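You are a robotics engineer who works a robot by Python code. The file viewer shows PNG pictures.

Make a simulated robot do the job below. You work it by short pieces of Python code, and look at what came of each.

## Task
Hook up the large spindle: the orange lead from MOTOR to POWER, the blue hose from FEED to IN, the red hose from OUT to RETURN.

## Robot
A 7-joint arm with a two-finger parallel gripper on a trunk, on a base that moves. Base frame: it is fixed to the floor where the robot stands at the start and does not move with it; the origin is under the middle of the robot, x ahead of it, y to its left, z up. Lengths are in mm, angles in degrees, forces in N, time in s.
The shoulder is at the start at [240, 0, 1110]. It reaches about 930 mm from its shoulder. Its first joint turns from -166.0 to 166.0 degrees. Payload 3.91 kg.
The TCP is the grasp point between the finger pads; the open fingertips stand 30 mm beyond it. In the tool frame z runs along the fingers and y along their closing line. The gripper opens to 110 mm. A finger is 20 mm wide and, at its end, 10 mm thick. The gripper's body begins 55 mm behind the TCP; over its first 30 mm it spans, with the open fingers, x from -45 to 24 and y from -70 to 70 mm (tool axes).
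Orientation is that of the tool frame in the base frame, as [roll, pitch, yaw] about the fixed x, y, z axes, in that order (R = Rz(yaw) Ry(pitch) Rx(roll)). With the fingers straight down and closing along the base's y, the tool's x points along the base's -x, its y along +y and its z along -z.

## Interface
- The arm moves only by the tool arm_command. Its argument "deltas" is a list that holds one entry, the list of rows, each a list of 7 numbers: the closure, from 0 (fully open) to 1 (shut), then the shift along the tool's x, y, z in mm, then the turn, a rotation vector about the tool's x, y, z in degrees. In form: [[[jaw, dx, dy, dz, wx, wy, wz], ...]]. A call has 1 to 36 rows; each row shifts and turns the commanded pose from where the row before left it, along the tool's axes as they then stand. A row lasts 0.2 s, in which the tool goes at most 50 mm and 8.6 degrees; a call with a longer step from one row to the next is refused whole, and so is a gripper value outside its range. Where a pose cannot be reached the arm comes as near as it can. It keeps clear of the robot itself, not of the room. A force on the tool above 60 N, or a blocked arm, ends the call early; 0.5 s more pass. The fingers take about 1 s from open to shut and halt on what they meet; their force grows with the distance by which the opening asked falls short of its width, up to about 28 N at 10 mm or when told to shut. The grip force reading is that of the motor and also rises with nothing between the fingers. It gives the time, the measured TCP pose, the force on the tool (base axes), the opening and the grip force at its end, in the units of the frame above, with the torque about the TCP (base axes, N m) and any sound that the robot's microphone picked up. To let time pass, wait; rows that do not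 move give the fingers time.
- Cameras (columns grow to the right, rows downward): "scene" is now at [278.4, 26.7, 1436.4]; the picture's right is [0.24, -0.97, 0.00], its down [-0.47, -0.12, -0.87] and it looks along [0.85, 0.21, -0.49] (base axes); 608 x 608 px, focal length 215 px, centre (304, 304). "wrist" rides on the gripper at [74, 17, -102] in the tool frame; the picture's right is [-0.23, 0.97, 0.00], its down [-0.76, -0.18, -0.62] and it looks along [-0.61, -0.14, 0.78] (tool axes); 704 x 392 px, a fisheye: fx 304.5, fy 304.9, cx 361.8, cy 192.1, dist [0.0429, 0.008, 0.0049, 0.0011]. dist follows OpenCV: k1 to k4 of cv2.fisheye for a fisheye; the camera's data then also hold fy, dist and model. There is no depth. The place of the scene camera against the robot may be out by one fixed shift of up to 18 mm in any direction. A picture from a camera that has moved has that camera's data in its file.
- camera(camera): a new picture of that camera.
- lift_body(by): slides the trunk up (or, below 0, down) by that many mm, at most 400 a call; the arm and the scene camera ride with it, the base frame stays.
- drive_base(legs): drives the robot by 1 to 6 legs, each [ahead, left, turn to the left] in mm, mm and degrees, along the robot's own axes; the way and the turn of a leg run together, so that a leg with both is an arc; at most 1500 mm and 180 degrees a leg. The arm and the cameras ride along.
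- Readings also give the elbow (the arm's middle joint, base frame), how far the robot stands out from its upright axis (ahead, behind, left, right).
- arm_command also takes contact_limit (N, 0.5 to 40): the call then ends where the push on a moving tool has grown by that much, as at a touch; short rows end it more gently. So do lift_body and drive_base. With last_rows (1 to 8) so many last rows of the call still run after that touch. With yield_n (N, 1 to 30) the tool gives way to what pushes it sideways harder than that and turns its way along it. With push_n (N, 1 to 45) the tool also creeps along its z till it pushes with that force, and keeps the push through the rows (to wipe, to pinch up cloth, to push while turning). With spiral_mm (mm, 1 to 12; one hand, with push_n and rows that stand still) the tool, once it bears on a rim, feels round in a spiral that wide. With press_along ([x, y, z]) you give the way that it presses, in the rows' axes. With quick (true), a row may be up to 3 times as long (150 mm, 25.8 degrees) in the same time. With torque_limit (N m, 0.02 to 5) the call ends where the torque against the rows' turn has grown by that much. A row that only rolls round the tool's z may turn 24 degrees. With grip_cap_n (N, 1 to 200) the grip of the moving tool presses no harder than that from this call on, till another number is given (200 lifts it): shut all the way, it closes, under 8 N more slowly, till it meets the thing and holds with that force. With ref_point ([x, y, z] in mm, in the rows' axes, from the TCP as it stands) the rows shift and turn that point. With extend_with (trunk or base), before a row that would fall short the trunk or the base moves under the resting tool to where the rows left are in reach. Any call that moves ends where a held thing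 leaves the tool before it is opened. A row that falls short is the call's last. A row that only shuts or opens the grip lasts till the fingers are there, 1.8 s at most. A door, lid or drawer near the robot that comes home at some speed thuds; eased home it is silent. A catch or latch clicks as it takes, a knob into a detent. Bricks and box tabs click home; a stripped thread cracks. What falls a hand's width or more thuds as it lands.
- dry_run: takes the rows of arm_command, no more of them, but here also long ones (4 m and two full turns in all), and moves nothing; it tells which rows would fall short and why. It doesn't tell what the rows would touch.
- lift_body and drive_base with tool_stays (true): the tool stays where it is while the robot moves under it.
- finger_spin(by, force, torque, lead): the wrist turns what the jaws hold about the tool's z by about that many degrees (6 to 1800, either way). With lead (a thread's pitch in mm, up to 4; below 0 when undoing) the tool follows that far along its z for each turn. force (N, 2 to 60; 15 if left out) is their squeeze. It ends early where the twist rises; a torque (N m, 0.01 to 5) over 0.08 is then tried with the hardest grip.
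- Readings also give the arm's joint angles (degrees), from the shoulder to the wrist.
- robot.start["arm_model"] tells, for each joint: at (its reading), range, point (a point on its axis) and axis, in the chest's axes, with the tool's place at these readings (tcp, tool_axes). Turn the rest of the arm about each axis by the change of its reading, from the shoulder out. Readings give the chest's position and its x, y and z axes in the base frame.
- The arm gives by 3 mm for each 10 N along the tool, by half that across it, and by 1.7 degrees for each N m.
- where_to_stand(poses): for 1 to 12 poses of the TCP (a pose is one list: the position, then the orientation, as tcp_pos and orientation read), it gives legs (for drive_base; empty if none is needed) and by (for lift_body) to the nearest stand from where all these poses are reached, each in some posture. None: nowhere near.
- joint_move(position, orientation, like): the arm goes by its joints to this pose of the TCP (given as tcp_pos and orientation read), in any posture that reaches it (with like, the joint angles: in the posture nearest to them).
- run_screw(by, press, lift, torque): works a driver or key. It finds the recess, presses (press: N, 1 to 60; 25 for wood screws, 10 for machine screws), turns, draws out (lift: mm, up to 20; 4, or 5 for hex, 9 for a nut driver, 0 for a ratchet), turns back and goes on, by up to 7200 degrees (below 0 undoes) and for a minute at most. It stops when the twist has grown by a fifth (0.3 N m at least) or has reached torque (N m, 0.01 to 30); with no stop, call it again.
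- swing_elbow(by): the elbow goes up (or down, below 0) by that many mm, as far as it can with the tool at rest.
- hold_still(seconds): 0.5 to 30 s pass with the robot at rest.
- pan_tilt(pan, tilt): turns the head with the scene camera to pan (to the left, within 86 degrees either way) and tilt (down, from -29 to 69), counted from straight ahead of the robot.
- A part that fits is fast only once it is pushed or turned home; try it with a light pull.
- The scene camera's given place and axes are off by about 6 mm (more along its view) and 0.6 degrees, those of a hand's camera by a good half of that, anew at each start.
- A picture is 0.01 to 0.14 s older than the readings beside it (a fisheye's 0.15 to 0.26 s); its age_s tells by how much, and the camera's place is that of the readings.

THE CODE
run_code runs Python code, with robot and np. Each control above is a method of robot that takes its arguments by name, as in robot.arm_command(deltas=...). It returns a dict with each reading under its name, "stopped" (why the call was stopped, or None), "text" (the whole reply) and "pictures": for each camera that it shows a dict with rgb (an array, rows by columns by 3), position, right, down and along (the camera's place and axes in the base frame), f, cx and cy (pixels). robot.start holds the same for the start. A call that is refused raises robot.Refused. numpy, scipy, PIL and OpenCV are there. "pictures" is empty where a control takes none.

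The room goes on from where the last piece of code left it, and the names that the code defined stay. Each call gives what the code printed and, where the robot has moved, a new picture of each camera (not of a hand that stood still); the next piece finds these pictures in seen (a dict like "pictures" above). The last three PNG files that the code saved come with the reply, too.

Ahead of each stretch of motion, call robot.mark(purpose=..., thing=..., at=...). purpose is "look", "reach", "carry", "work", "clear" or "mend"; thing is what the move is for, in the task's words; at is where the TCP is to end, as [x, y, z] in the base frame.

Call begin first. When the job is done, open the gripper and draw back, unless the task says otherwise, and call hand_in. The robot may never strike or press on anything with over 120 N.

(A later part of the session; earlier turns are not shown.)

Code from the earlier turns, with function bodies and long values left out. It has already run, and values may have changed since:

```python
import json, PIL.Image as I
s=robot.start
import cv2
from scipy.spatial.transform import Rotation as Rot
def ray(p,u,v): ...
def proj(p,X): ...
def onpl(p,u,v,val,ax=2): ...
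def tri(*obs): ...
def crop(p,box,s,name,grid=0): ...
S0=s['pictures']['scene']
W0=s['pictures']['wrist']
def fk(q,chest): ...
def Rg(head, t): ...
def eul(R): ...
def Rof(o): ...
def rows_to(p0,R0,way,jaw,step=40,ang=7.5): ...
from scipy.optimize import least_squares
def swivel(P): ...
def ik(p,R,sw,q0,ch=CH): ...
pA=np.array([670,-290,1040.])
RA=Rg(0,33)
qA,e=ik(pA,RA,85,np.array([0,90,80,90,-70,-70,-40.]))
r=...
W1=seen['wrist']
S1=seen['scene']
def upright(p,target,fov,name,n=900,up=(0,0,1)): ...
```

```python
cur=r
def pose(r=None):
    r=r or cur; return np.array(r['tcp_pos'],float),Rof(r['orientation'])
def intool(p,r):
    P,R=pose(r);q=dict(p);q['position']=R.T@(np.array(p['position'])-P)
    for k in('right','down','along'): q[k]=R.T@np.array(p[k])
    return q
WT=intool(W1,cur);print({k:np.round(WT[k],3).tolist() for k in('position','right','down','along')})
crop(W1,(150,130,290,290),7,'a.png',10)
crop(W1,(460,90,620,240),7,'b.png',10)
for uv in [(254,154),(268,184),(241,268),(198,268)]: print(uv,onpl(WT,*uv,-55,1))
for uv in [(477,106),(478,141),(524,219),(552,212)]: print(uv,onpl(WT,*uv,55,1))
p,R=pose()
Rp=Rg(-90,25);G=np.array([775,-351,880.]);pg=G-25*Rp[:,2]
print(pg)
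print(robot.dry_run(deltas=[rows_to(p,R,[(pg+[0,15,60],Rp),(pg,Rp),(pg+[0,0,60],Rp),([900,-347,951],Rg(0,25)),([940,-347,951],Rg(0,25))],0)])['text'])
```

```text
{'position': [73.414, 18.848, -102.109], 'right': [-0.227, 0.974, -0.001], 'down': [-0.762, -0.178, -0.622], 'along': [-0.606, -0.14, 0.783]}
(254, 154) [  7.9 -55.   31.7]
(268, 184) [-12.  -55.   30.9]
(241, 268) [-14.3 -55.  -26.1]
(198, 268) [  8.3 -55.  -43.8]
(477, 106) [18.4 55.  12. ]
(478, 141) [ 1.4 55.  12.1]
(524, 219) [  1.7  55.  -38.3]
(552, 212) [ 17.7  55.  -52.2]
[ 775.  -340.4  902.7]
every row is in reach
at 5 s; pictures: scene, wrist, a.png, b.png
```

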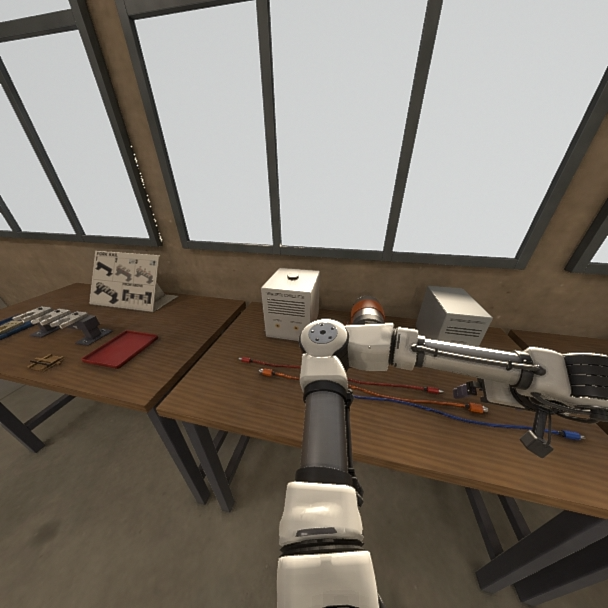

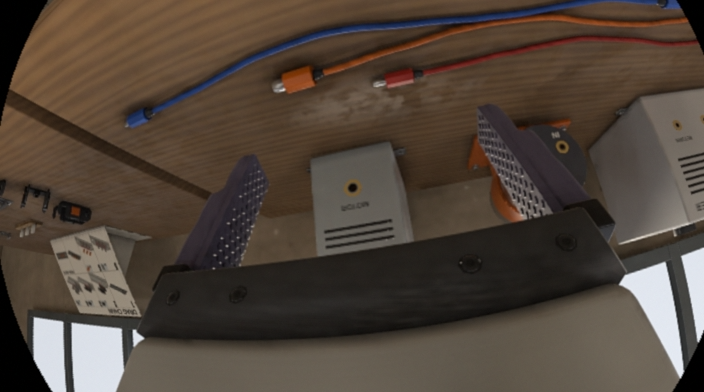

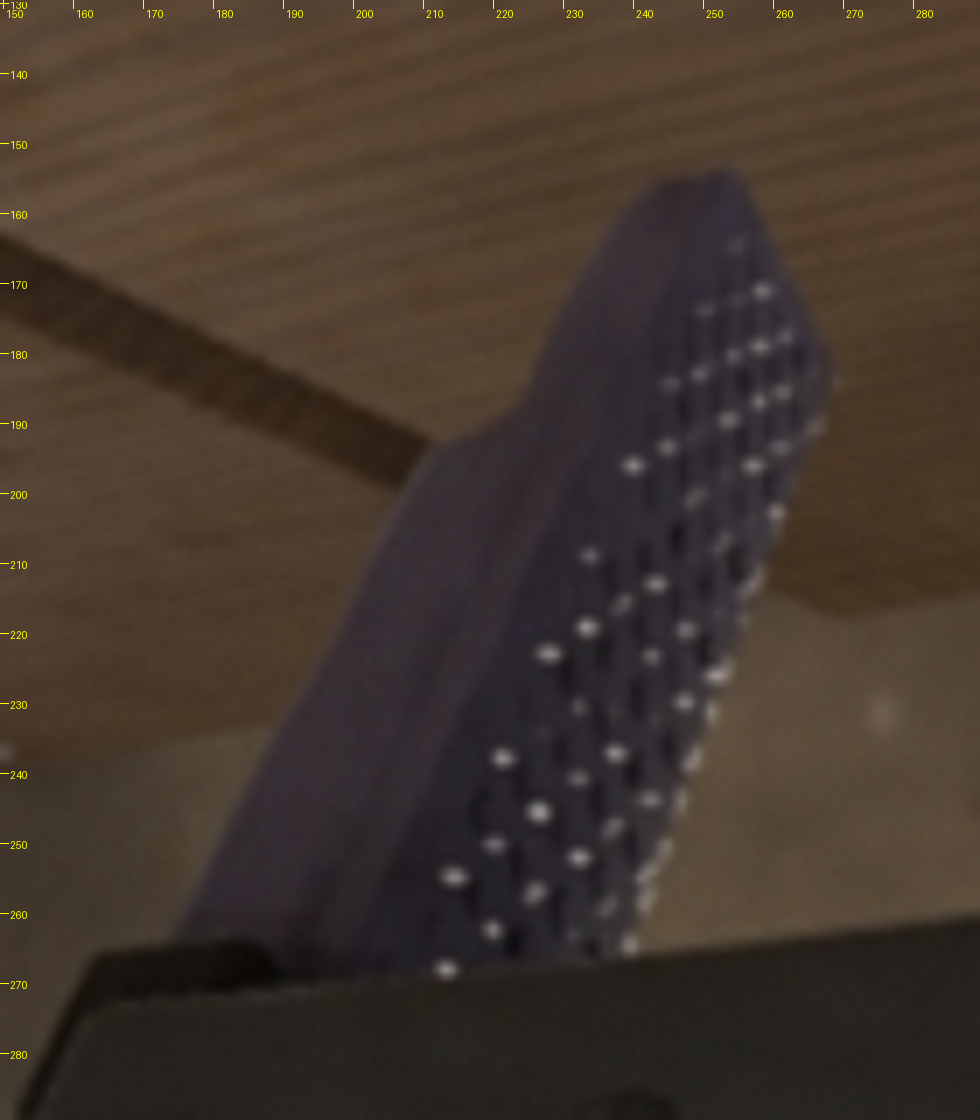

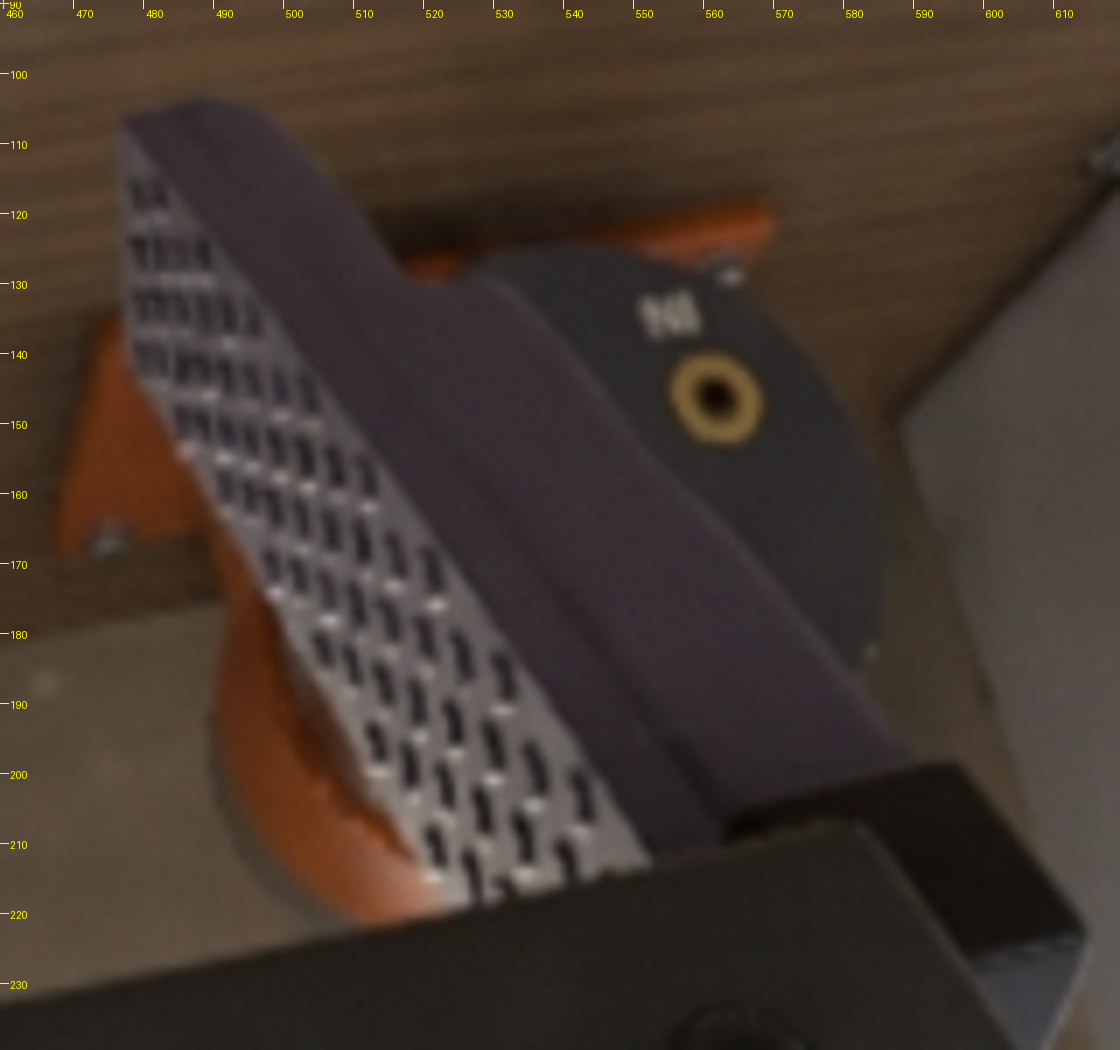

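```python
from scipy.spatial.transform import Slerp
LOG=[]
def keep(r):
    global cur
    cur=r
    if r.get('pictures') and 'wrist' in r['pictures']: LOG.append((r['pictures']['wrist'],pose(r),r['opening']))
    return r
LOG.append((W0,pose(s),s['opening']));LOG.append((W1,pose(cur),cur['opening']))
def path_rows(way,jaw,step=38,ang=7.,blend=30,start=None,ease=True):
    """rows along a corner-rounded path through (position, R) waypoints; jaw: number or (from,to)"""
    p,R=start or pose()
    Ps=[p]+[np.array(w[0],float) for w in way];Rs=[R]+[w[1] for w in way]
    L=[max(np.linalg.norm(Ps[i+1]-Ps[i]),np.degrees(Rot.from_matrix(Rs[i].T@Rs[i+1]).magnitude())*step/ang,1e-3) for i in range(len(way))]
    c=np.r_[0,np.cumsum(L)];sl=Slerp(c,Rot.from_matrix(np.array(Rs)));PP=np.array(Ps)
    def at(u):
        w=min(blend,u,c[-1]-u);us=np.clip(u+np.linspace(-w,w,11),0,c[-1])
        return np.array([np.interp(us,c,PP[:,k]).mean() for k in range(3)]),sl(us).mean().as_matrix()
    n=int(np.ceil(c[-1]/step))+(2 if ease else 0)
    w=np.ones(n)
    if ease and n>=3: w[0]=w[-1]=.35; 
    if ease and n>=5: w[1]=w[-2]=.75
    us=np.cumsum(w)/w.sum()*c[-1];rows=[]
    for i,u in enumerate(us):
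        p1,R1=at(min(u,c[-1]));j=jaw if np.isscalar(jaw) else jaw[0]+(jaw[1]-jaw[0])*min(1,(i+1)/max(1,n*.6))
        rows.append([float(j),*map(float,R.T@(p1-p)),*map(float,Rot.from_matrix(R.T@R1).as_rotvec(degrees=True))]);p,R=p1,R1
    return rows
def show(r):
    print('t',r['clock'],'stopped',r['stopped'],'tcp',r['tcp_pos'],r['orientation'],'F',r['wrist_force'],'T',r['wrist_torque'],'open',r['opening'],'ff',r['finger_force'],'q',r['joint angles'],'elbow',r['elbow'])
    for l in r['text'].split('\n'):
        if not l.startswith(('clock','tcp_pos','orientation','wrist_','opening','finger_force','joint angles','elbow','trunk travel','robot x','stands out','chest','head pan')): print('   |',l)
def go(way,jaw,hold=0,kw={},**k):
    rows=path_rows(way,jaw,**k);rows+= [[rows[-1][0],0,0,0,0,0,0]]*hold
    r=keep(robot.arm_command(deltas=[rows],**kw));show(r);return r
print(onpl(W1,290,43,872),onpl(W1,320,34,872))
Rp=Rg(-91,25);G=np.array([775,-351,880.]);pg=G-25*Rp[:,2]
robot.mark(purpose="reach",thing="orange lead",at=pg.tolist())
r=go([(pg-50*Rp[:,2],Rp)],(0,.62))
```

```text
[ 732.9 -344.8  872. ] [ 732.3 -316.5  872. ]
t 9.0 stopped None tcp [775.9, -318.6, 948.9] [179.6, 24.8, 88.8] F [-0.1, 0.0, 0.6] T [0.0, -0.03, 0.0] open 42.3 ff 0.1 q [-17.2, 83.0, 79.1, 83.2, -92.4, -77.5, 26.7] elbow [592.0, 72.9, 1077.0]
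   | joints allow a turn about the tool's z of: [140.0, -200.0]
at 9 s; pictures: scene, wrist
```

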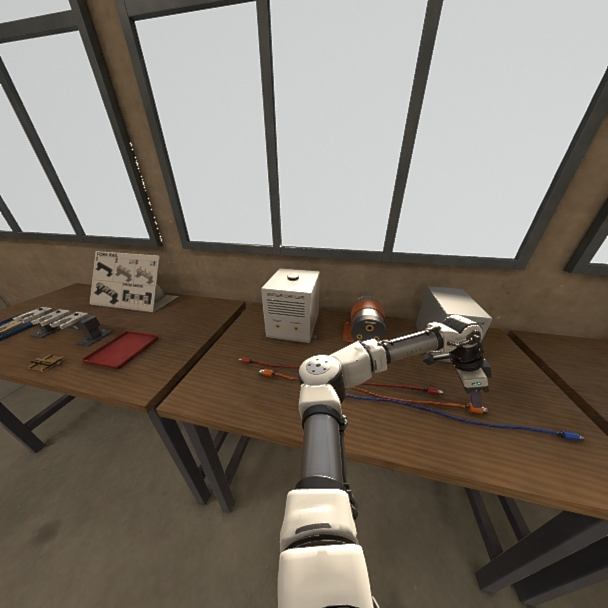

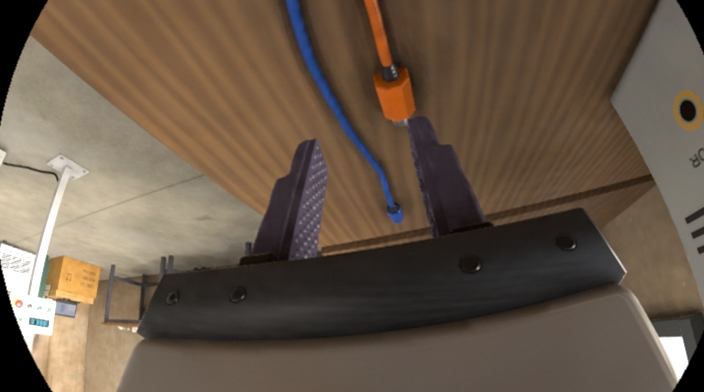

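```python
W2=seen['wrist'];S2=seen['scene'];r2=cur
crop(W2,(280,40,500,270),6,'a.png',10)
crop(W2,(590,50,704,200),7,'b.png',10)
crop(S2,(250,280,410,360),9,'c.png',10)
WT2=intool(W2,cur);print({k:np.round(WT2[k],3).tolist() for k in('position','right','down','along')})
```

```text
{'position': [74.529, 18.401, -102.72], 'right': [-0.225, 0.975, 0.001], 'down': [-0.762, -0.175, -0.624], 'along': [-0.608, -0.141, 0.782]}
at 9 s; pictures: a.png, b.png, c.png
```

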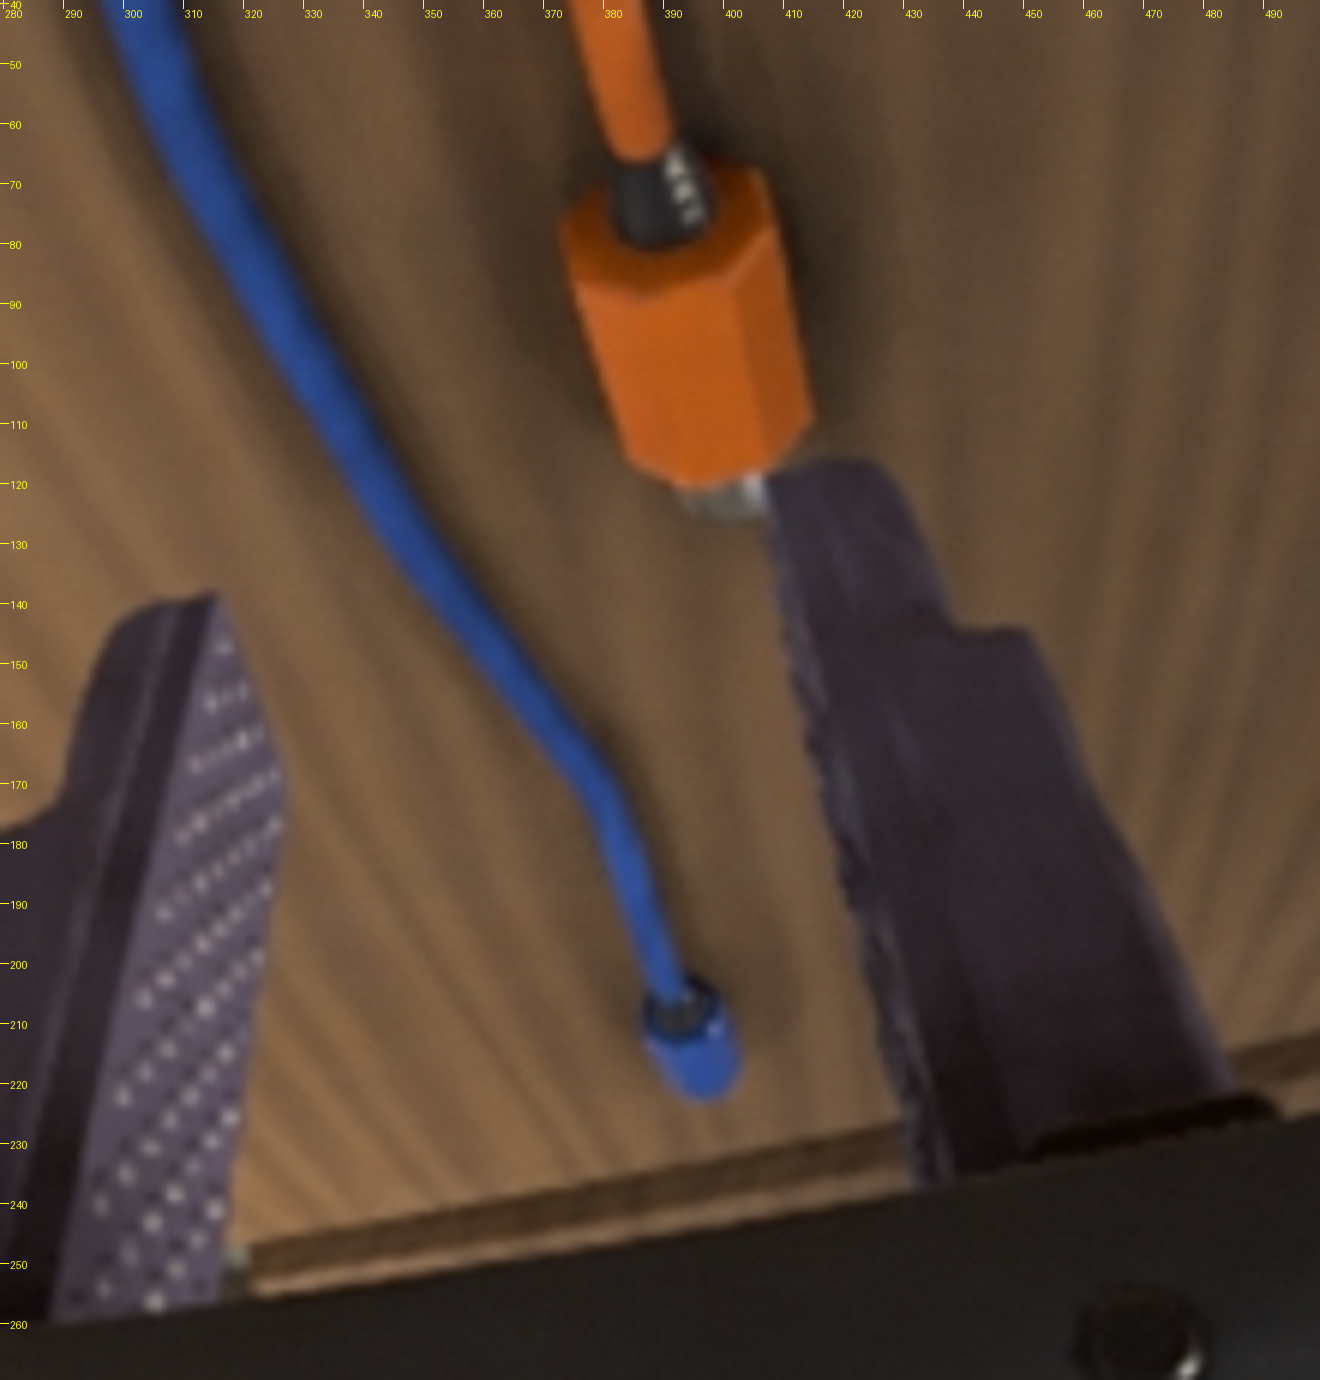

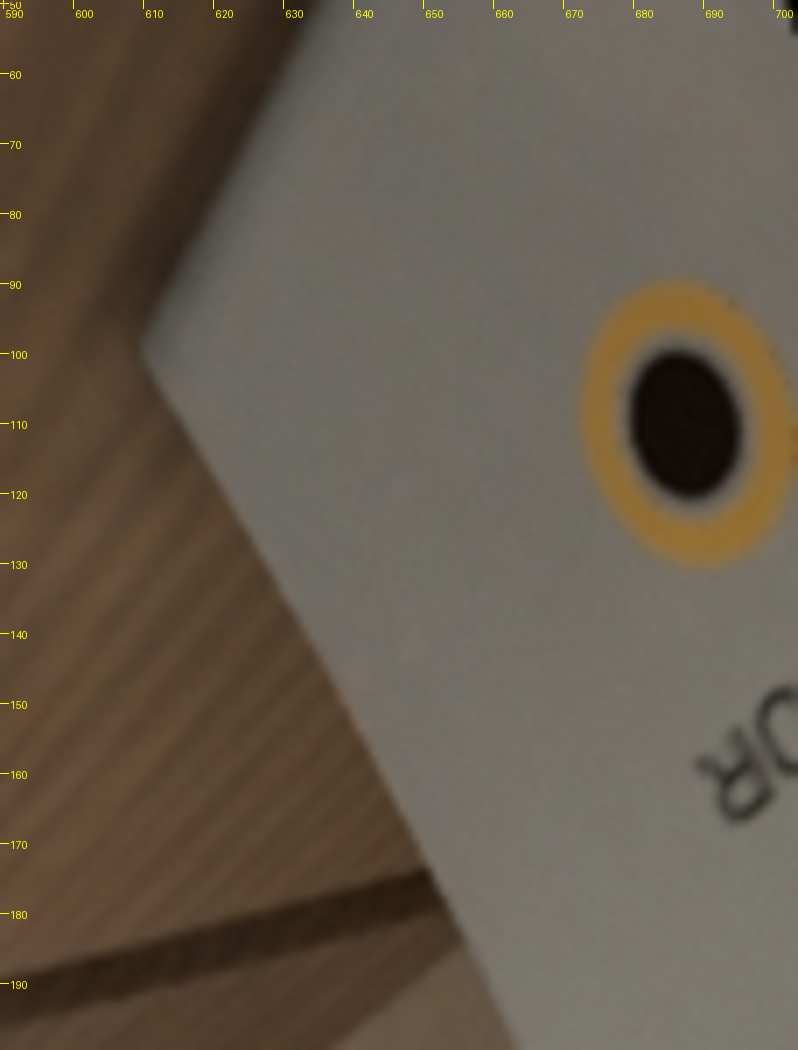

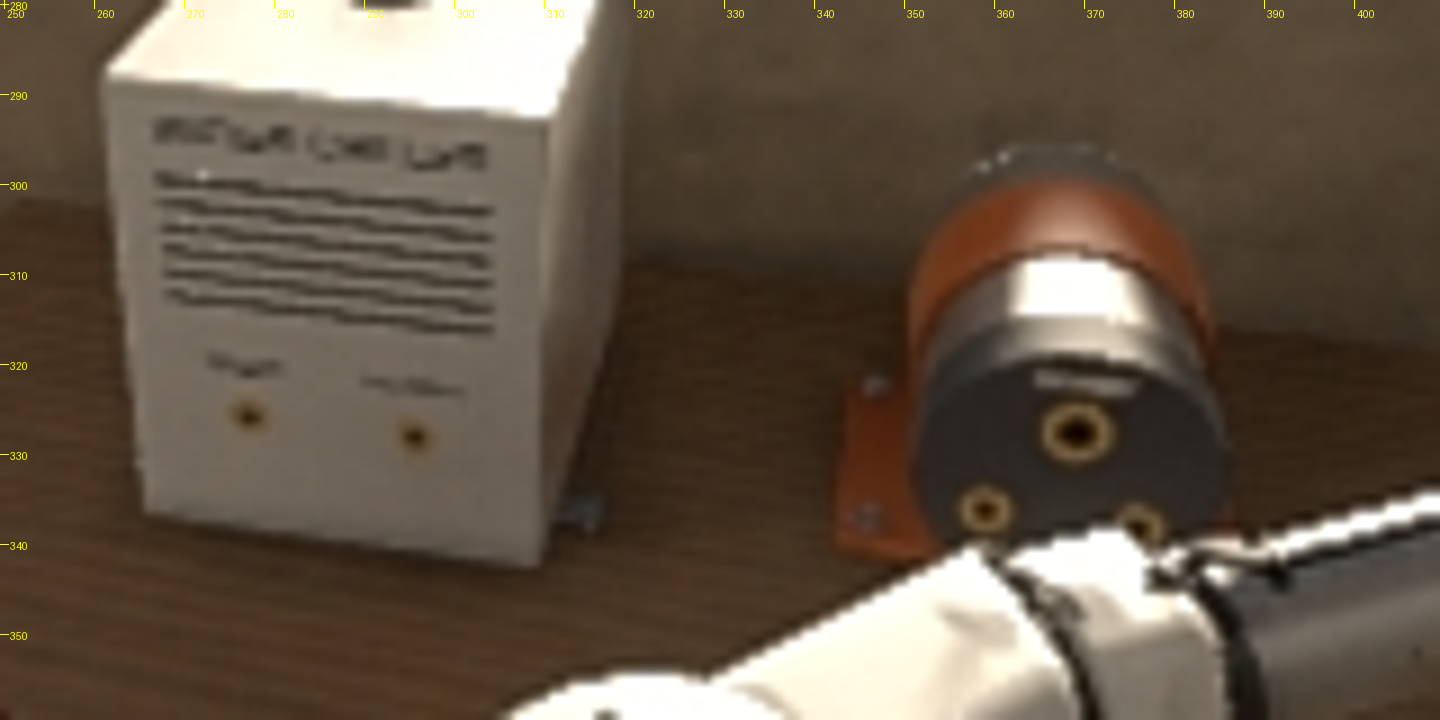

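```python
# hand camera model: given data + small correction in camera axes
def corr(p,c):
    q=dict(p);B=np.c_[p['right'],p['down'],p['along']];U,_,Vt=np.linalg.svd(B);B=U@Vt
    B2=B@Rot.from_rotvec(np.radians(c[3:6])).as_matrix()
    q['position']=np.array(p['position'])+B@c[:3];q['right'],q['down'],q['along']=B2.T;return q
def meanWT():
    L=[]
    for p,(P,R),o in LOG:
        L.append((R.T@(p['position']-P),R.T@np.c_[p['right'],p['down'],p['along']]))
    q=dict(LOG[0][0]);q['position']=np.mean([l[0] for l in L],0);B=Rot.from_matrix([l[1] for l in L]).mean().as_matrix();q['right'],q['down'],q['along']=B.T;return q
FING=[(109.8,-1,1,(254,154)),(109.8,1,1,(477,106)),(109.8,-1,-1,(268,184)),(109.8,1,-1,(478,141)),(42.3,-1,1,(315.5,138)),(42.3,1,1,(407,118.5)),(42.3,-1,-1,(327,170))]
EDGE=[(109.8,-1,1,(198,268)),(109.8,1,1,(552,212)),(42.3,-1,1,(288,259)),(42.3,1,1,(438,236))]
OBS={'MOTOR':[(W1,352,187.2,.4),(W2,687.3,110,.4)],
 'grayFR':[(W1,309.5,158.5,1),(W2,609.5,100,1),(S0,470,364,1)],
 'orR_rear':[(W1,312,75,1),(W2,390,73.5,1),(S1,469,406.5,.7)],
 'orR_fronttop':[(W1,286,86,2),(W2,401,120,1)],
 'FEED':[(W0,643,259.7,.5),(S2,277.2,325.6,.4),(W1,703.3,119,.8)],
 'RETURN':[(W1,677,124.5,.4),(S2,295.6,328,.4)],
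 'IN':[(W1,562,146.3,.4),(S2,359,336.1,.4)],
 'blR_rear':[(W0,281.5,258.5,1),(W2,394,207.5,1),(S1,563,433.3,.8)],
 'orL':[(W0,650.5,189.5,1),(S0,267,372,.7)],
 'chFL':[(W0,645.5,236,1),(S2,265.5,336.7,.7)],
 'chFR':[(W1,639,96,1),(S2,309.5,342.3,.7)],
}
CW=np.zeros(6);CS=np.zeros(6);PT={}
def bundle(verbose=True):
    global CW,CS,PT,FG
    names=list(OBS);T=meanWT()
    x0=np.r_[CW,CS,[0,0,0],np.concatenate([tri(*[(o[0],o[1],o[2]) for o in OBS[n]])[0] for n in names])]
    def f(x,det=False):
        cw,cs,g=x[:6],x[6:12],x[12:15];res=[*(cw[:3]/3),*(cw[3:]/.4),*(cs[:3]/10),*(cs[3:]/.6),g[0]/2,g[1]/.7,g[2]/1.];D={}
        Tc=corr(T,cw)
        for o,sy,sx,uv in FING: res+=list((proj(Tc,[sx*(10+g[1]),sy*(o/2+g[0]),30+g[2]])-uv)/1.)
        for o,sy,sx,uv in EDGE:
            a=proj(Tc,[sx*(10+g[1]),sy*(o/2+g[0]),-35]);b=proj(Tc,[sx*(10+g[1]),sy*(o/2+g[0]),-45]);d=(b-a)/np.linalg.norm(b-a);e=np.array(uv)-a;res.append((d[0]*e[1]-d[1]*e[0])/2.)
        D['fing']=np.array(res[15:])
        for i,n in enumerate(names):
            X=x[15+3*i:18+3*i];D[n]=[]
            for p,u,v,sg in OBS[n]:
                e=proj(corr(p,cw if p.get('model') else cs),X)-[u,v];res+=list(e/sg);D[n]+=list(e)
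        return D if det else np.array(res)
    o=least_squares(f,x0,loss='soft_l1',f_scale=2);x=o.x;CW,CS,FG=x[:6],x[6:12],x[12:15];D=f(x,True)
    PT={n:x[15+3*i:18+3*i] for i,n in enumerate(names)}
    sd=np.sqrt(np.diag(np.linalg.inv(o.jac.T@o.jac)))
    if verbose:
        print('CW',np.round(CW,2).tolist(),'CS',np.round(CS,2).tolist(),'finger',FG,'\n',D['fing'])
        for i,n in enumerate(names): print(n,PT[n],'+-',sd[15+3*i:18+3*i],np.array(D[n]))
def C(p): return corr(p,CW if p.get('model') else CS)
bundle()
print(corr(meanWT(),CW)['position'])
```

```text
CW [-2.69, -1.32, 5.81, -0.14, -0.15, 0.15] CS [-7.53, -2.38, -1.42, -0.24, -0.14, -0.22] finger [ 0.6 -0.4  0.2] 
 [-0.7 -0.7  0.2  0.3  0.  -1.2  0.3  0.5  0.2  0.1 -0.7  0.4  0.4  0.3
 -0.   0.3 -0.5 -0.1]
MOTOR [ 995.2 -355.7  919.1] +- [3.  1.6 1.2] [ 0.   0.2 -0.1 -0.1]
grayFR [ 998.8 -423.5  852.8] +- [4.  3.2 2.8] [-0.1  0.2 -0.1 -0.  -0.3 -0.2]
orR_rear [ 795.5 -346.5  858.8] +- [0.7 1.2 1.7] [ 0.5 -1.5  0.4  0.7 -0.2 -0.1]
orR_fronttop [ 795.9 -378.4  871.3] +- [0.8 2.6 2.4] [-1.2  4.3 -0.3 -0.4]
FEED [976.7 326.1 915.8] +- [4.6 5.9 3.7] [-0.1 -0.2 -0.   0.  -0.   0.5]
RETURN [977.  244.9 917.1] +- [3.9 5.3 2.9] [-0.   0.  -0.   0.1]
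IN [987.7 -13.1 916.8] +- [4.1 2.9 2.5] [ 0. -0.  0. -0.]
blR_rear [ 768.9 -562.1  856.5] +- [1.3 2.6 2. ] [ 0.9 -0.8  0.4  0.3  0.3  0.1]
orL [768.6 289.3 863.5] +- [6.8 7.3 6.9] [ 0.  -0.5  0.2 -0.3]
chFL [972.7 383.3 849.5] +- [10.9  9.9  8.5] [ 0.  -0.2  0.1 -0.1]
chFR [978.5 185.4 850.5] +- [5.4 5.6 4.2] [-0.1  0.3 -0.2  0.4]
[ 71.6  15.4 -96.9]
at 9 s; pictures: none, as the robot has not moved
```

```python
OBS['orR_rear']=[(W1,313.3,74.4,.7),(W2,390,73.5,.7),(S1,469,406.5,.7)]
del OBS['orR_fronttop']
OBS['orR_front']=[(W1,284.8,83.7,.7),(W2,397.5,105.5,1.5),(S1,482,408.3,.7)]
bundle()
from PIL import ImageDraw
def plug_lines(c,ax,Rf,L=30,tip=14,rt=6.5,up=(0,0,1)):
    ax=np.array(ax,float)/np.linalg.norm(ax);a=np.cross(up,ax);a/=np.linalg.norm(a);b=np.cross(ax,a);c=np.array(c,float)
    an=np.radians(22.5+45*np.arange(9));ring=Rf/np.cos(np.pi/8)*(np.cos(an)[:,None]*a+np.sin(an)[:,None]*b)
    an=np.linspace(0,2*np.pi,25);circ=rt*(np.cos(an)[:,None]*a+np.sin(an)[:,None]*b)
    return [c-ax*L/2+ring,c+ax*L/2+ring,c+ax*(L/2+tip)+circ]+[np.array([c-ax*L/2+q,c+ax*L/2+q]) for q in ring[:8]]
def overlay(p,lines,box,sc,name,col=(0,255,0)):
    crop(p,box,sc,name,10);im=I.open(name);d=ImageDraw.Draw(im)
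    for l in lines:
        d.line([tuple((proj(p,X)-box[:2]+.5)*sc) for X in l],fill=col)
    im.save(name)
c=(PT['orR_rear']+PT['orR_front'])/2;print(c,PT['orR_front']-PT['orR_rear'])
ax=PT['orR_front']-PT['orR_rear'];ax[2]=0
ls=plug_lines(c,ax,11,32)
overlay(C(W2),ls,(350,45,440,135),10,'a.png');overlay(C(W1),ls,(260,50,340,110),10,'b.png')
```

```text
CW [-2.86, -1.37, 6.02, -0.14, -0.06, 0.19] CS [-9.49, -2.87, -0.19, -0.24, -0.08, -0.22] finger [ 0.5 -0.4  0.2] 
 [-0.9 -0.6  0.1  0.2 -0.2 -1.1  0.2  0.5  0.1  0.1 -0.9  0.4  0.3  0.3
  0.   0.4 -0.4 -0. ]
MOTOR [ 994.3 -355.   919.7] +- [2.9 1.5 1.2] [ 0.   0.4 -0.1 -0.1]
grayFR [ 998.  -422.4  853.6] +- [3.9 3.1 2.8] [-0.1  0.4 -0.1 -0.2 -0.1 -0. ]
orR_rear [ 795.5 -345.   860. ] +- [0.5 0.9 1.3] [ 0.2 -0.4  0.1  0.2 -0.  -0.2]
FEED [976.6 326.8 916.6] +- [4.6 5.8 3.7] [-0.1 -0.3 -0.   0.  -0.1  0.7]
RETURN [977.1 245.9 917.6] +- [3.9 5.2 2.8] [-0.   0.1 -0.1  0.1]
IN [988.9 -11.9 916.7] +- [4.  2.8 2.4] [ 0.  -0.   0.  -0.1]
blR_rear [ 769.3 -561.   856.8] +- [1.3 2.6 1.9] [ 1.1 -0.6  0.3  0.1  0.5  0.1]
orL [769.1 290.4 864. ] +- [6.8 7.3 6.9] [ 0.  -0.5  0.1 -0.3]
chFL [972.3 383.7 850.7] +- [10.9  9.8  8.4] [ 0.  -0.2  0.1 -0.2]
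chFR [978.8 186.5 850.8] +- [5.4 5.5 4.2] [-0.1  0.4 -0.2  0.4]
orR_front [ 796.5 -378.   860.7] +- [1.2 1.2 1.7] [ 0.1 -0.7  1.2  2.4 -0.4 -0. ]
[ 796.  -361.5  860.4] [  1.  -33.1   0.7]
at 9 s; pictures: a.png, b.png
```

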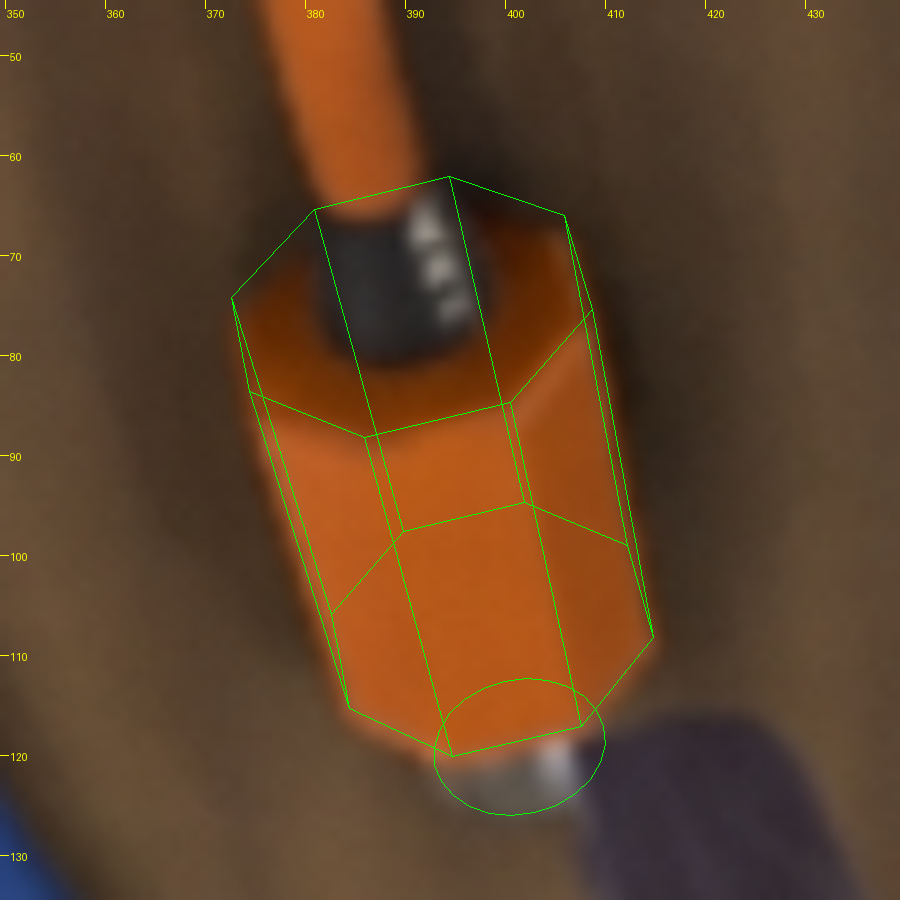

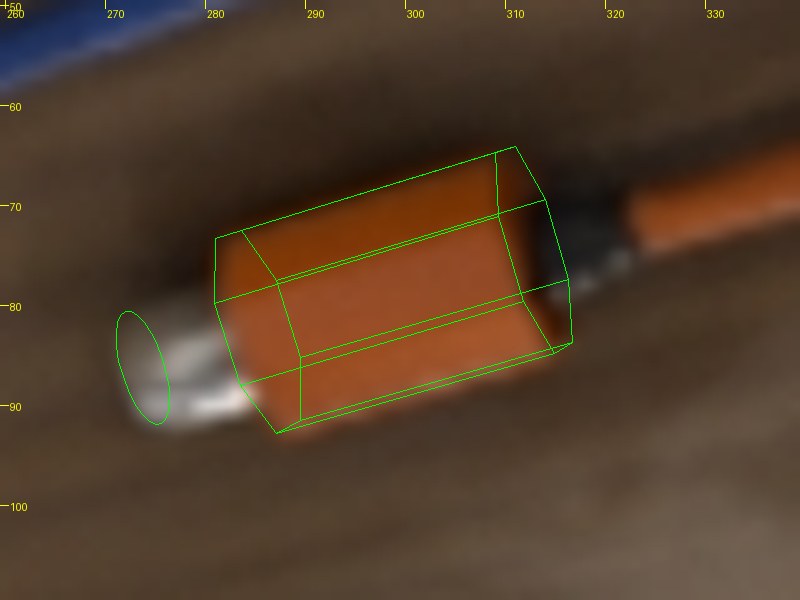

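```python
Rp=Rg(-88.5,25);G=np.array([796,-358.5,860.6]);pg=G-25.5*Rp[:,2]
robot.mark(purpose="reach",thing="orange lead",at=pg.tolist())
r=go([(pg+[0,6,28],Rp),(pg,Rp)],.62,step=22,blend=15)
if r['stopped'] is None and abs(r['wrist_force'][2])<6:
    r=keep(robot.arm_command(deltas=[[[1,0,0,0,0,0,0]]]));show(r)
```

```text
t 10.7 stopped None tcp [795.3, -348.8, 883.7] [-179.8, 24.9, 91.3] F [0.5, -0.3, -0.1] T [-0.01, -0.02, -0.02] open 42.3 ff 0.1 q [-11.8, 78.5, 82.1, 74.9, -88.5, -72.4, 28.3] elbow [593.5, 36.1, 1050.2]
   | joints allow a turn about the tool's z of: [140.0, -200.0]
t 11.5 stopped None tcp [795.3, -348.7, 883.9] [-179.8, 24.9, 91.3] F [-0.2, 0.2, -1.1] T [-0.04, -0.02, 0.01] open 21.2 ff 27.8 q [-11.9, 78.5, 82.1, 74.9, -88.5, -72.4, 28.3] elbow [593.5, 36.1, 1050.2]
   | mean force: [-0.16, 0.17, 0.22]
   | joints allow a turn about the tool's z of: [140.0, -200.0]
at 12 s; pictures: scene, wrist
```

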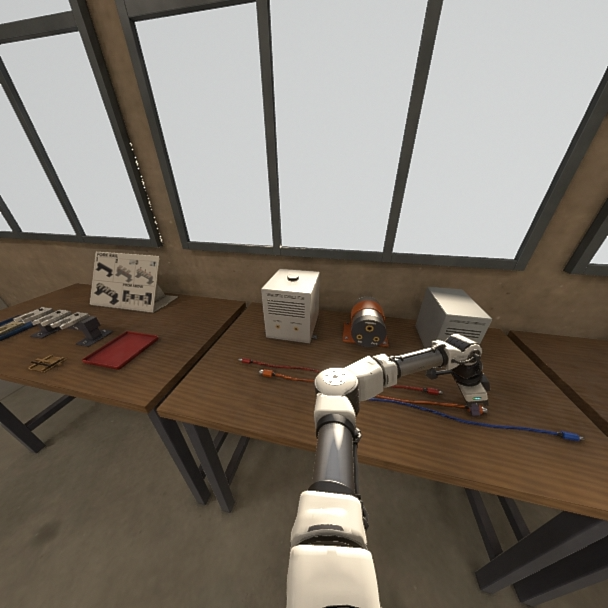

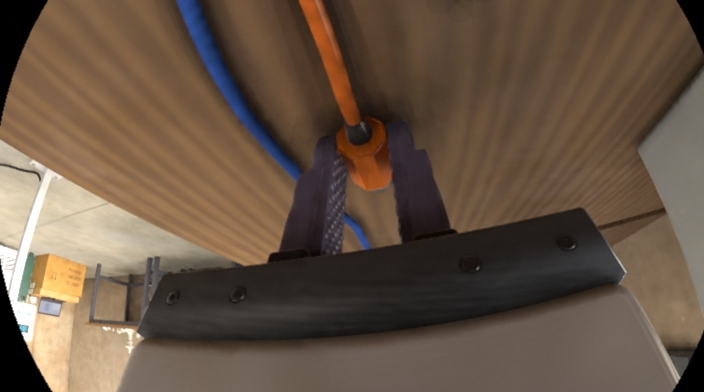

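```python
W3=seen['wrist'];S3=seen['scene'];r3=cur
overlay(C(W3),plug_lines([795.5,-361.5,860.4],Rg(-88.7,0)[:,0]*-1,11,32),(310,100,420,210),9,'a.png')
crop(W3,(600,60,704,220),6,'b.png',10)
crop(S3,(330,290,410,360),12,'c.png',10)
```

```text
at 12 s; pictures: a.png, b.png, c.png
```

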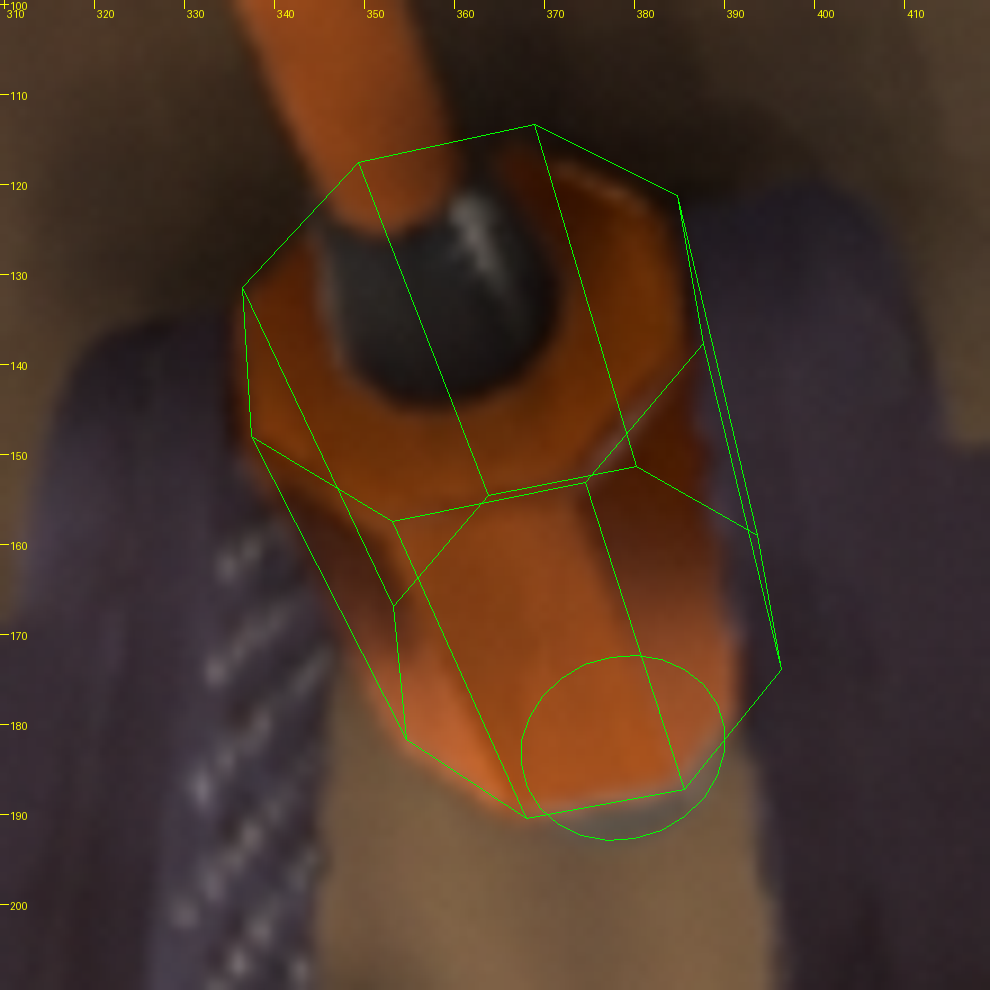

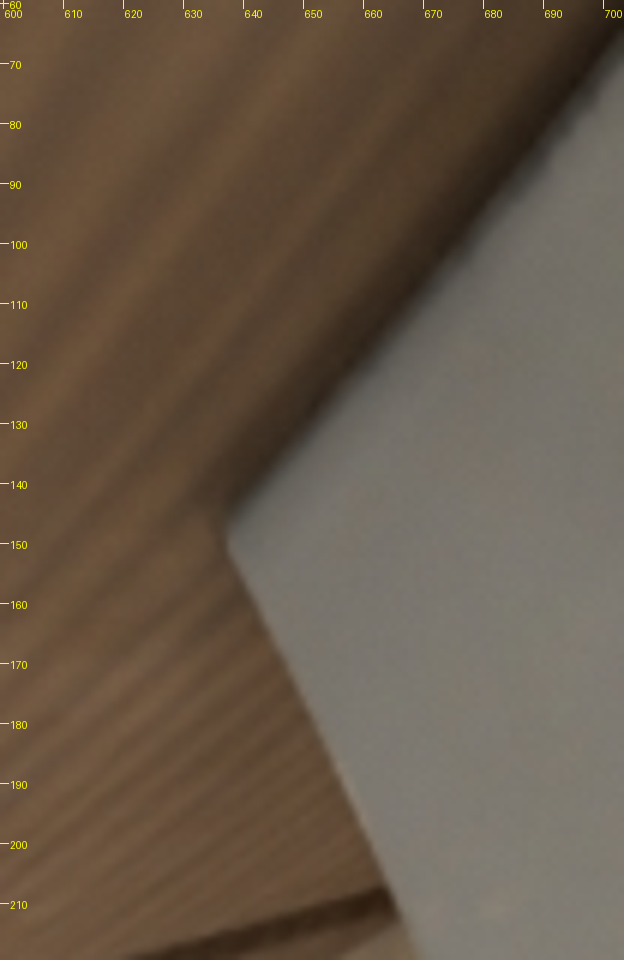

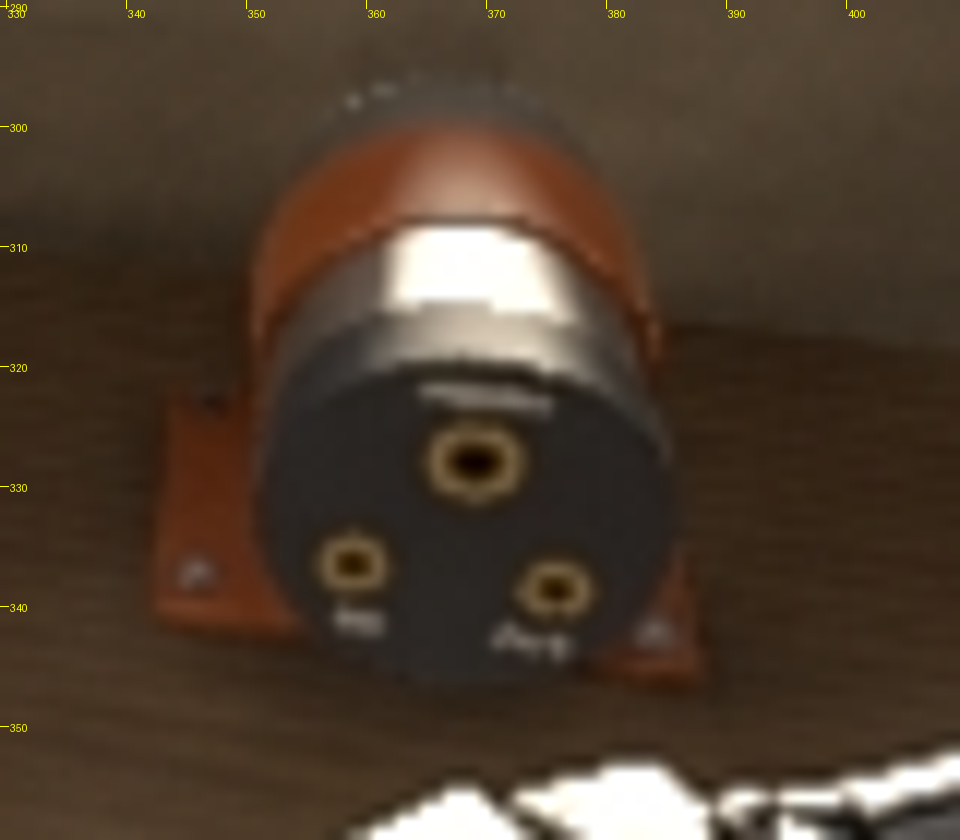

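```python
OBS['grayFR'].append((W3,637,149,1))
OBS['POWER']=None;del OBS['POWER']
bundle(False);print(PT['MOTOR'],PT['grayFR'])
zb=PT['grayFR'][2]
print('edge',onpl(C(W1),309.5,158.5,zb),onpl(C(W1),389,141,zb),onpl(C(W2),609.5,100,zb),onpl(C(W2),636,50,zb),onpl(C(W3),637,149,zb),onpl(C(W3),703,69,zb))
P,R=pose(r3)
pc=R.T@(np.array([795.3,-361.5,860.2])-P);pa=R.T@(-Rg(-88.7,0)[:,0]);pc[1]=0;pa[1]=0;pa/=np.linalg.norm(pa)
print(pc,np.round(pa,3),np.degrees(np.arctan2(pa[2],-pa[0])))
def tcp_for(sock,R,gap,pc,pa,half=30):
    return np.array(sock)-R@(pc+pa*(half+gap))
Rm=Rg(1.5,25);pm=tcp_for(PT['MOTOR'],Rm,45,pc,pa);print(pm)
robot.mark(purpose="carry",thing="orange lead",at=tcp_for(PT['MOTOR'],Rm,-14,pc,pa).tolist())
r=go([(P+[3,0,55],Rg(-80,25)),(pm+[-30,0,8],Rg(-15,25)),(pm,Rm)],1,step=34,ang=6.5,blend=25)
```

```text
[ 995.5 -355.6  919.4] [ 999.5 -424.1  852. ]
edge [ 999.6 -423.2  852. ] [ 995.7 -286.4  852. ] [1000.7 -424.8  852. ] [ 998.9 -362.6  852. ] [ 998.3 -423.5  852. ] [ 995.2 -337.7  852. ]
[-1.6  0.  26.9] [-0.9  0.   0.4] 24.89986669243626
[ 907.7 -357.9  942.9]
t 15.4 stopped None tcp [907.9, -357.3, 943.5] [179.9, 24.9, -178.2] F [0.7, -0.1, -0.3] T [0.01, 0.01, -0.02] open 21.2 ff 28.3 q [7.3, 89.5, 85.4, 49.1, -65.3, -80.1, -59.4] elbow [596.6, -79.8, 1112.1]
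   | joints allow a turn about the tool's z of: [230.0, -120.0]
at 15 s; pictures: scene, wrist
```

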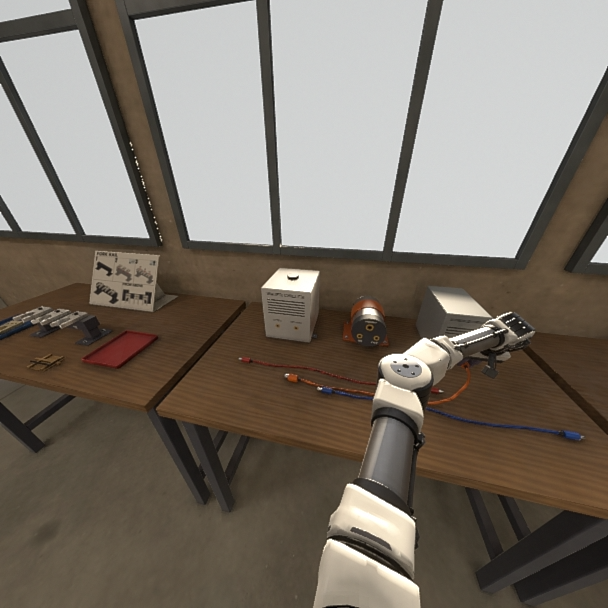

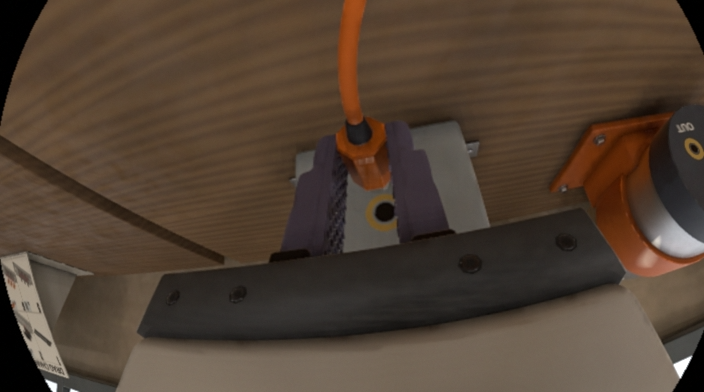

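```python
W4=seen['wrist'];S4=seen['scene'];r4=cur
def circle(c,n,rad):
    n=np.array(n,float);a=np.cross([0,0,1],n);a/=np.linalg.norm(a);b=np.cross(n,a);an=np.linspace(0,2*np.pi,33)
    return np.array(c)+rad*(np.cos(an)[:,None]*a+np.sin(an)[:,None]*b)
P,R=pose()
overlay(C(W4),plug_lines(P+R@pc,R@pa,11,32)+[circle(PT['MOTOR'],[1,0.03,0],7.5),circle(PT['MOTOR'],[1,0.03,0],14)],(320,105,420,245),8,'a.png')
crop(W4,(540,90,704,290),6,'b.png',10)
crop(W4,(280,110,500,260),6,'c.png',10)
print(proj(C(W4),PT['MOTOR']))
```

```text
[385.8 209.9]
at 15 s; pictures: a.png, b.png, c.png
```

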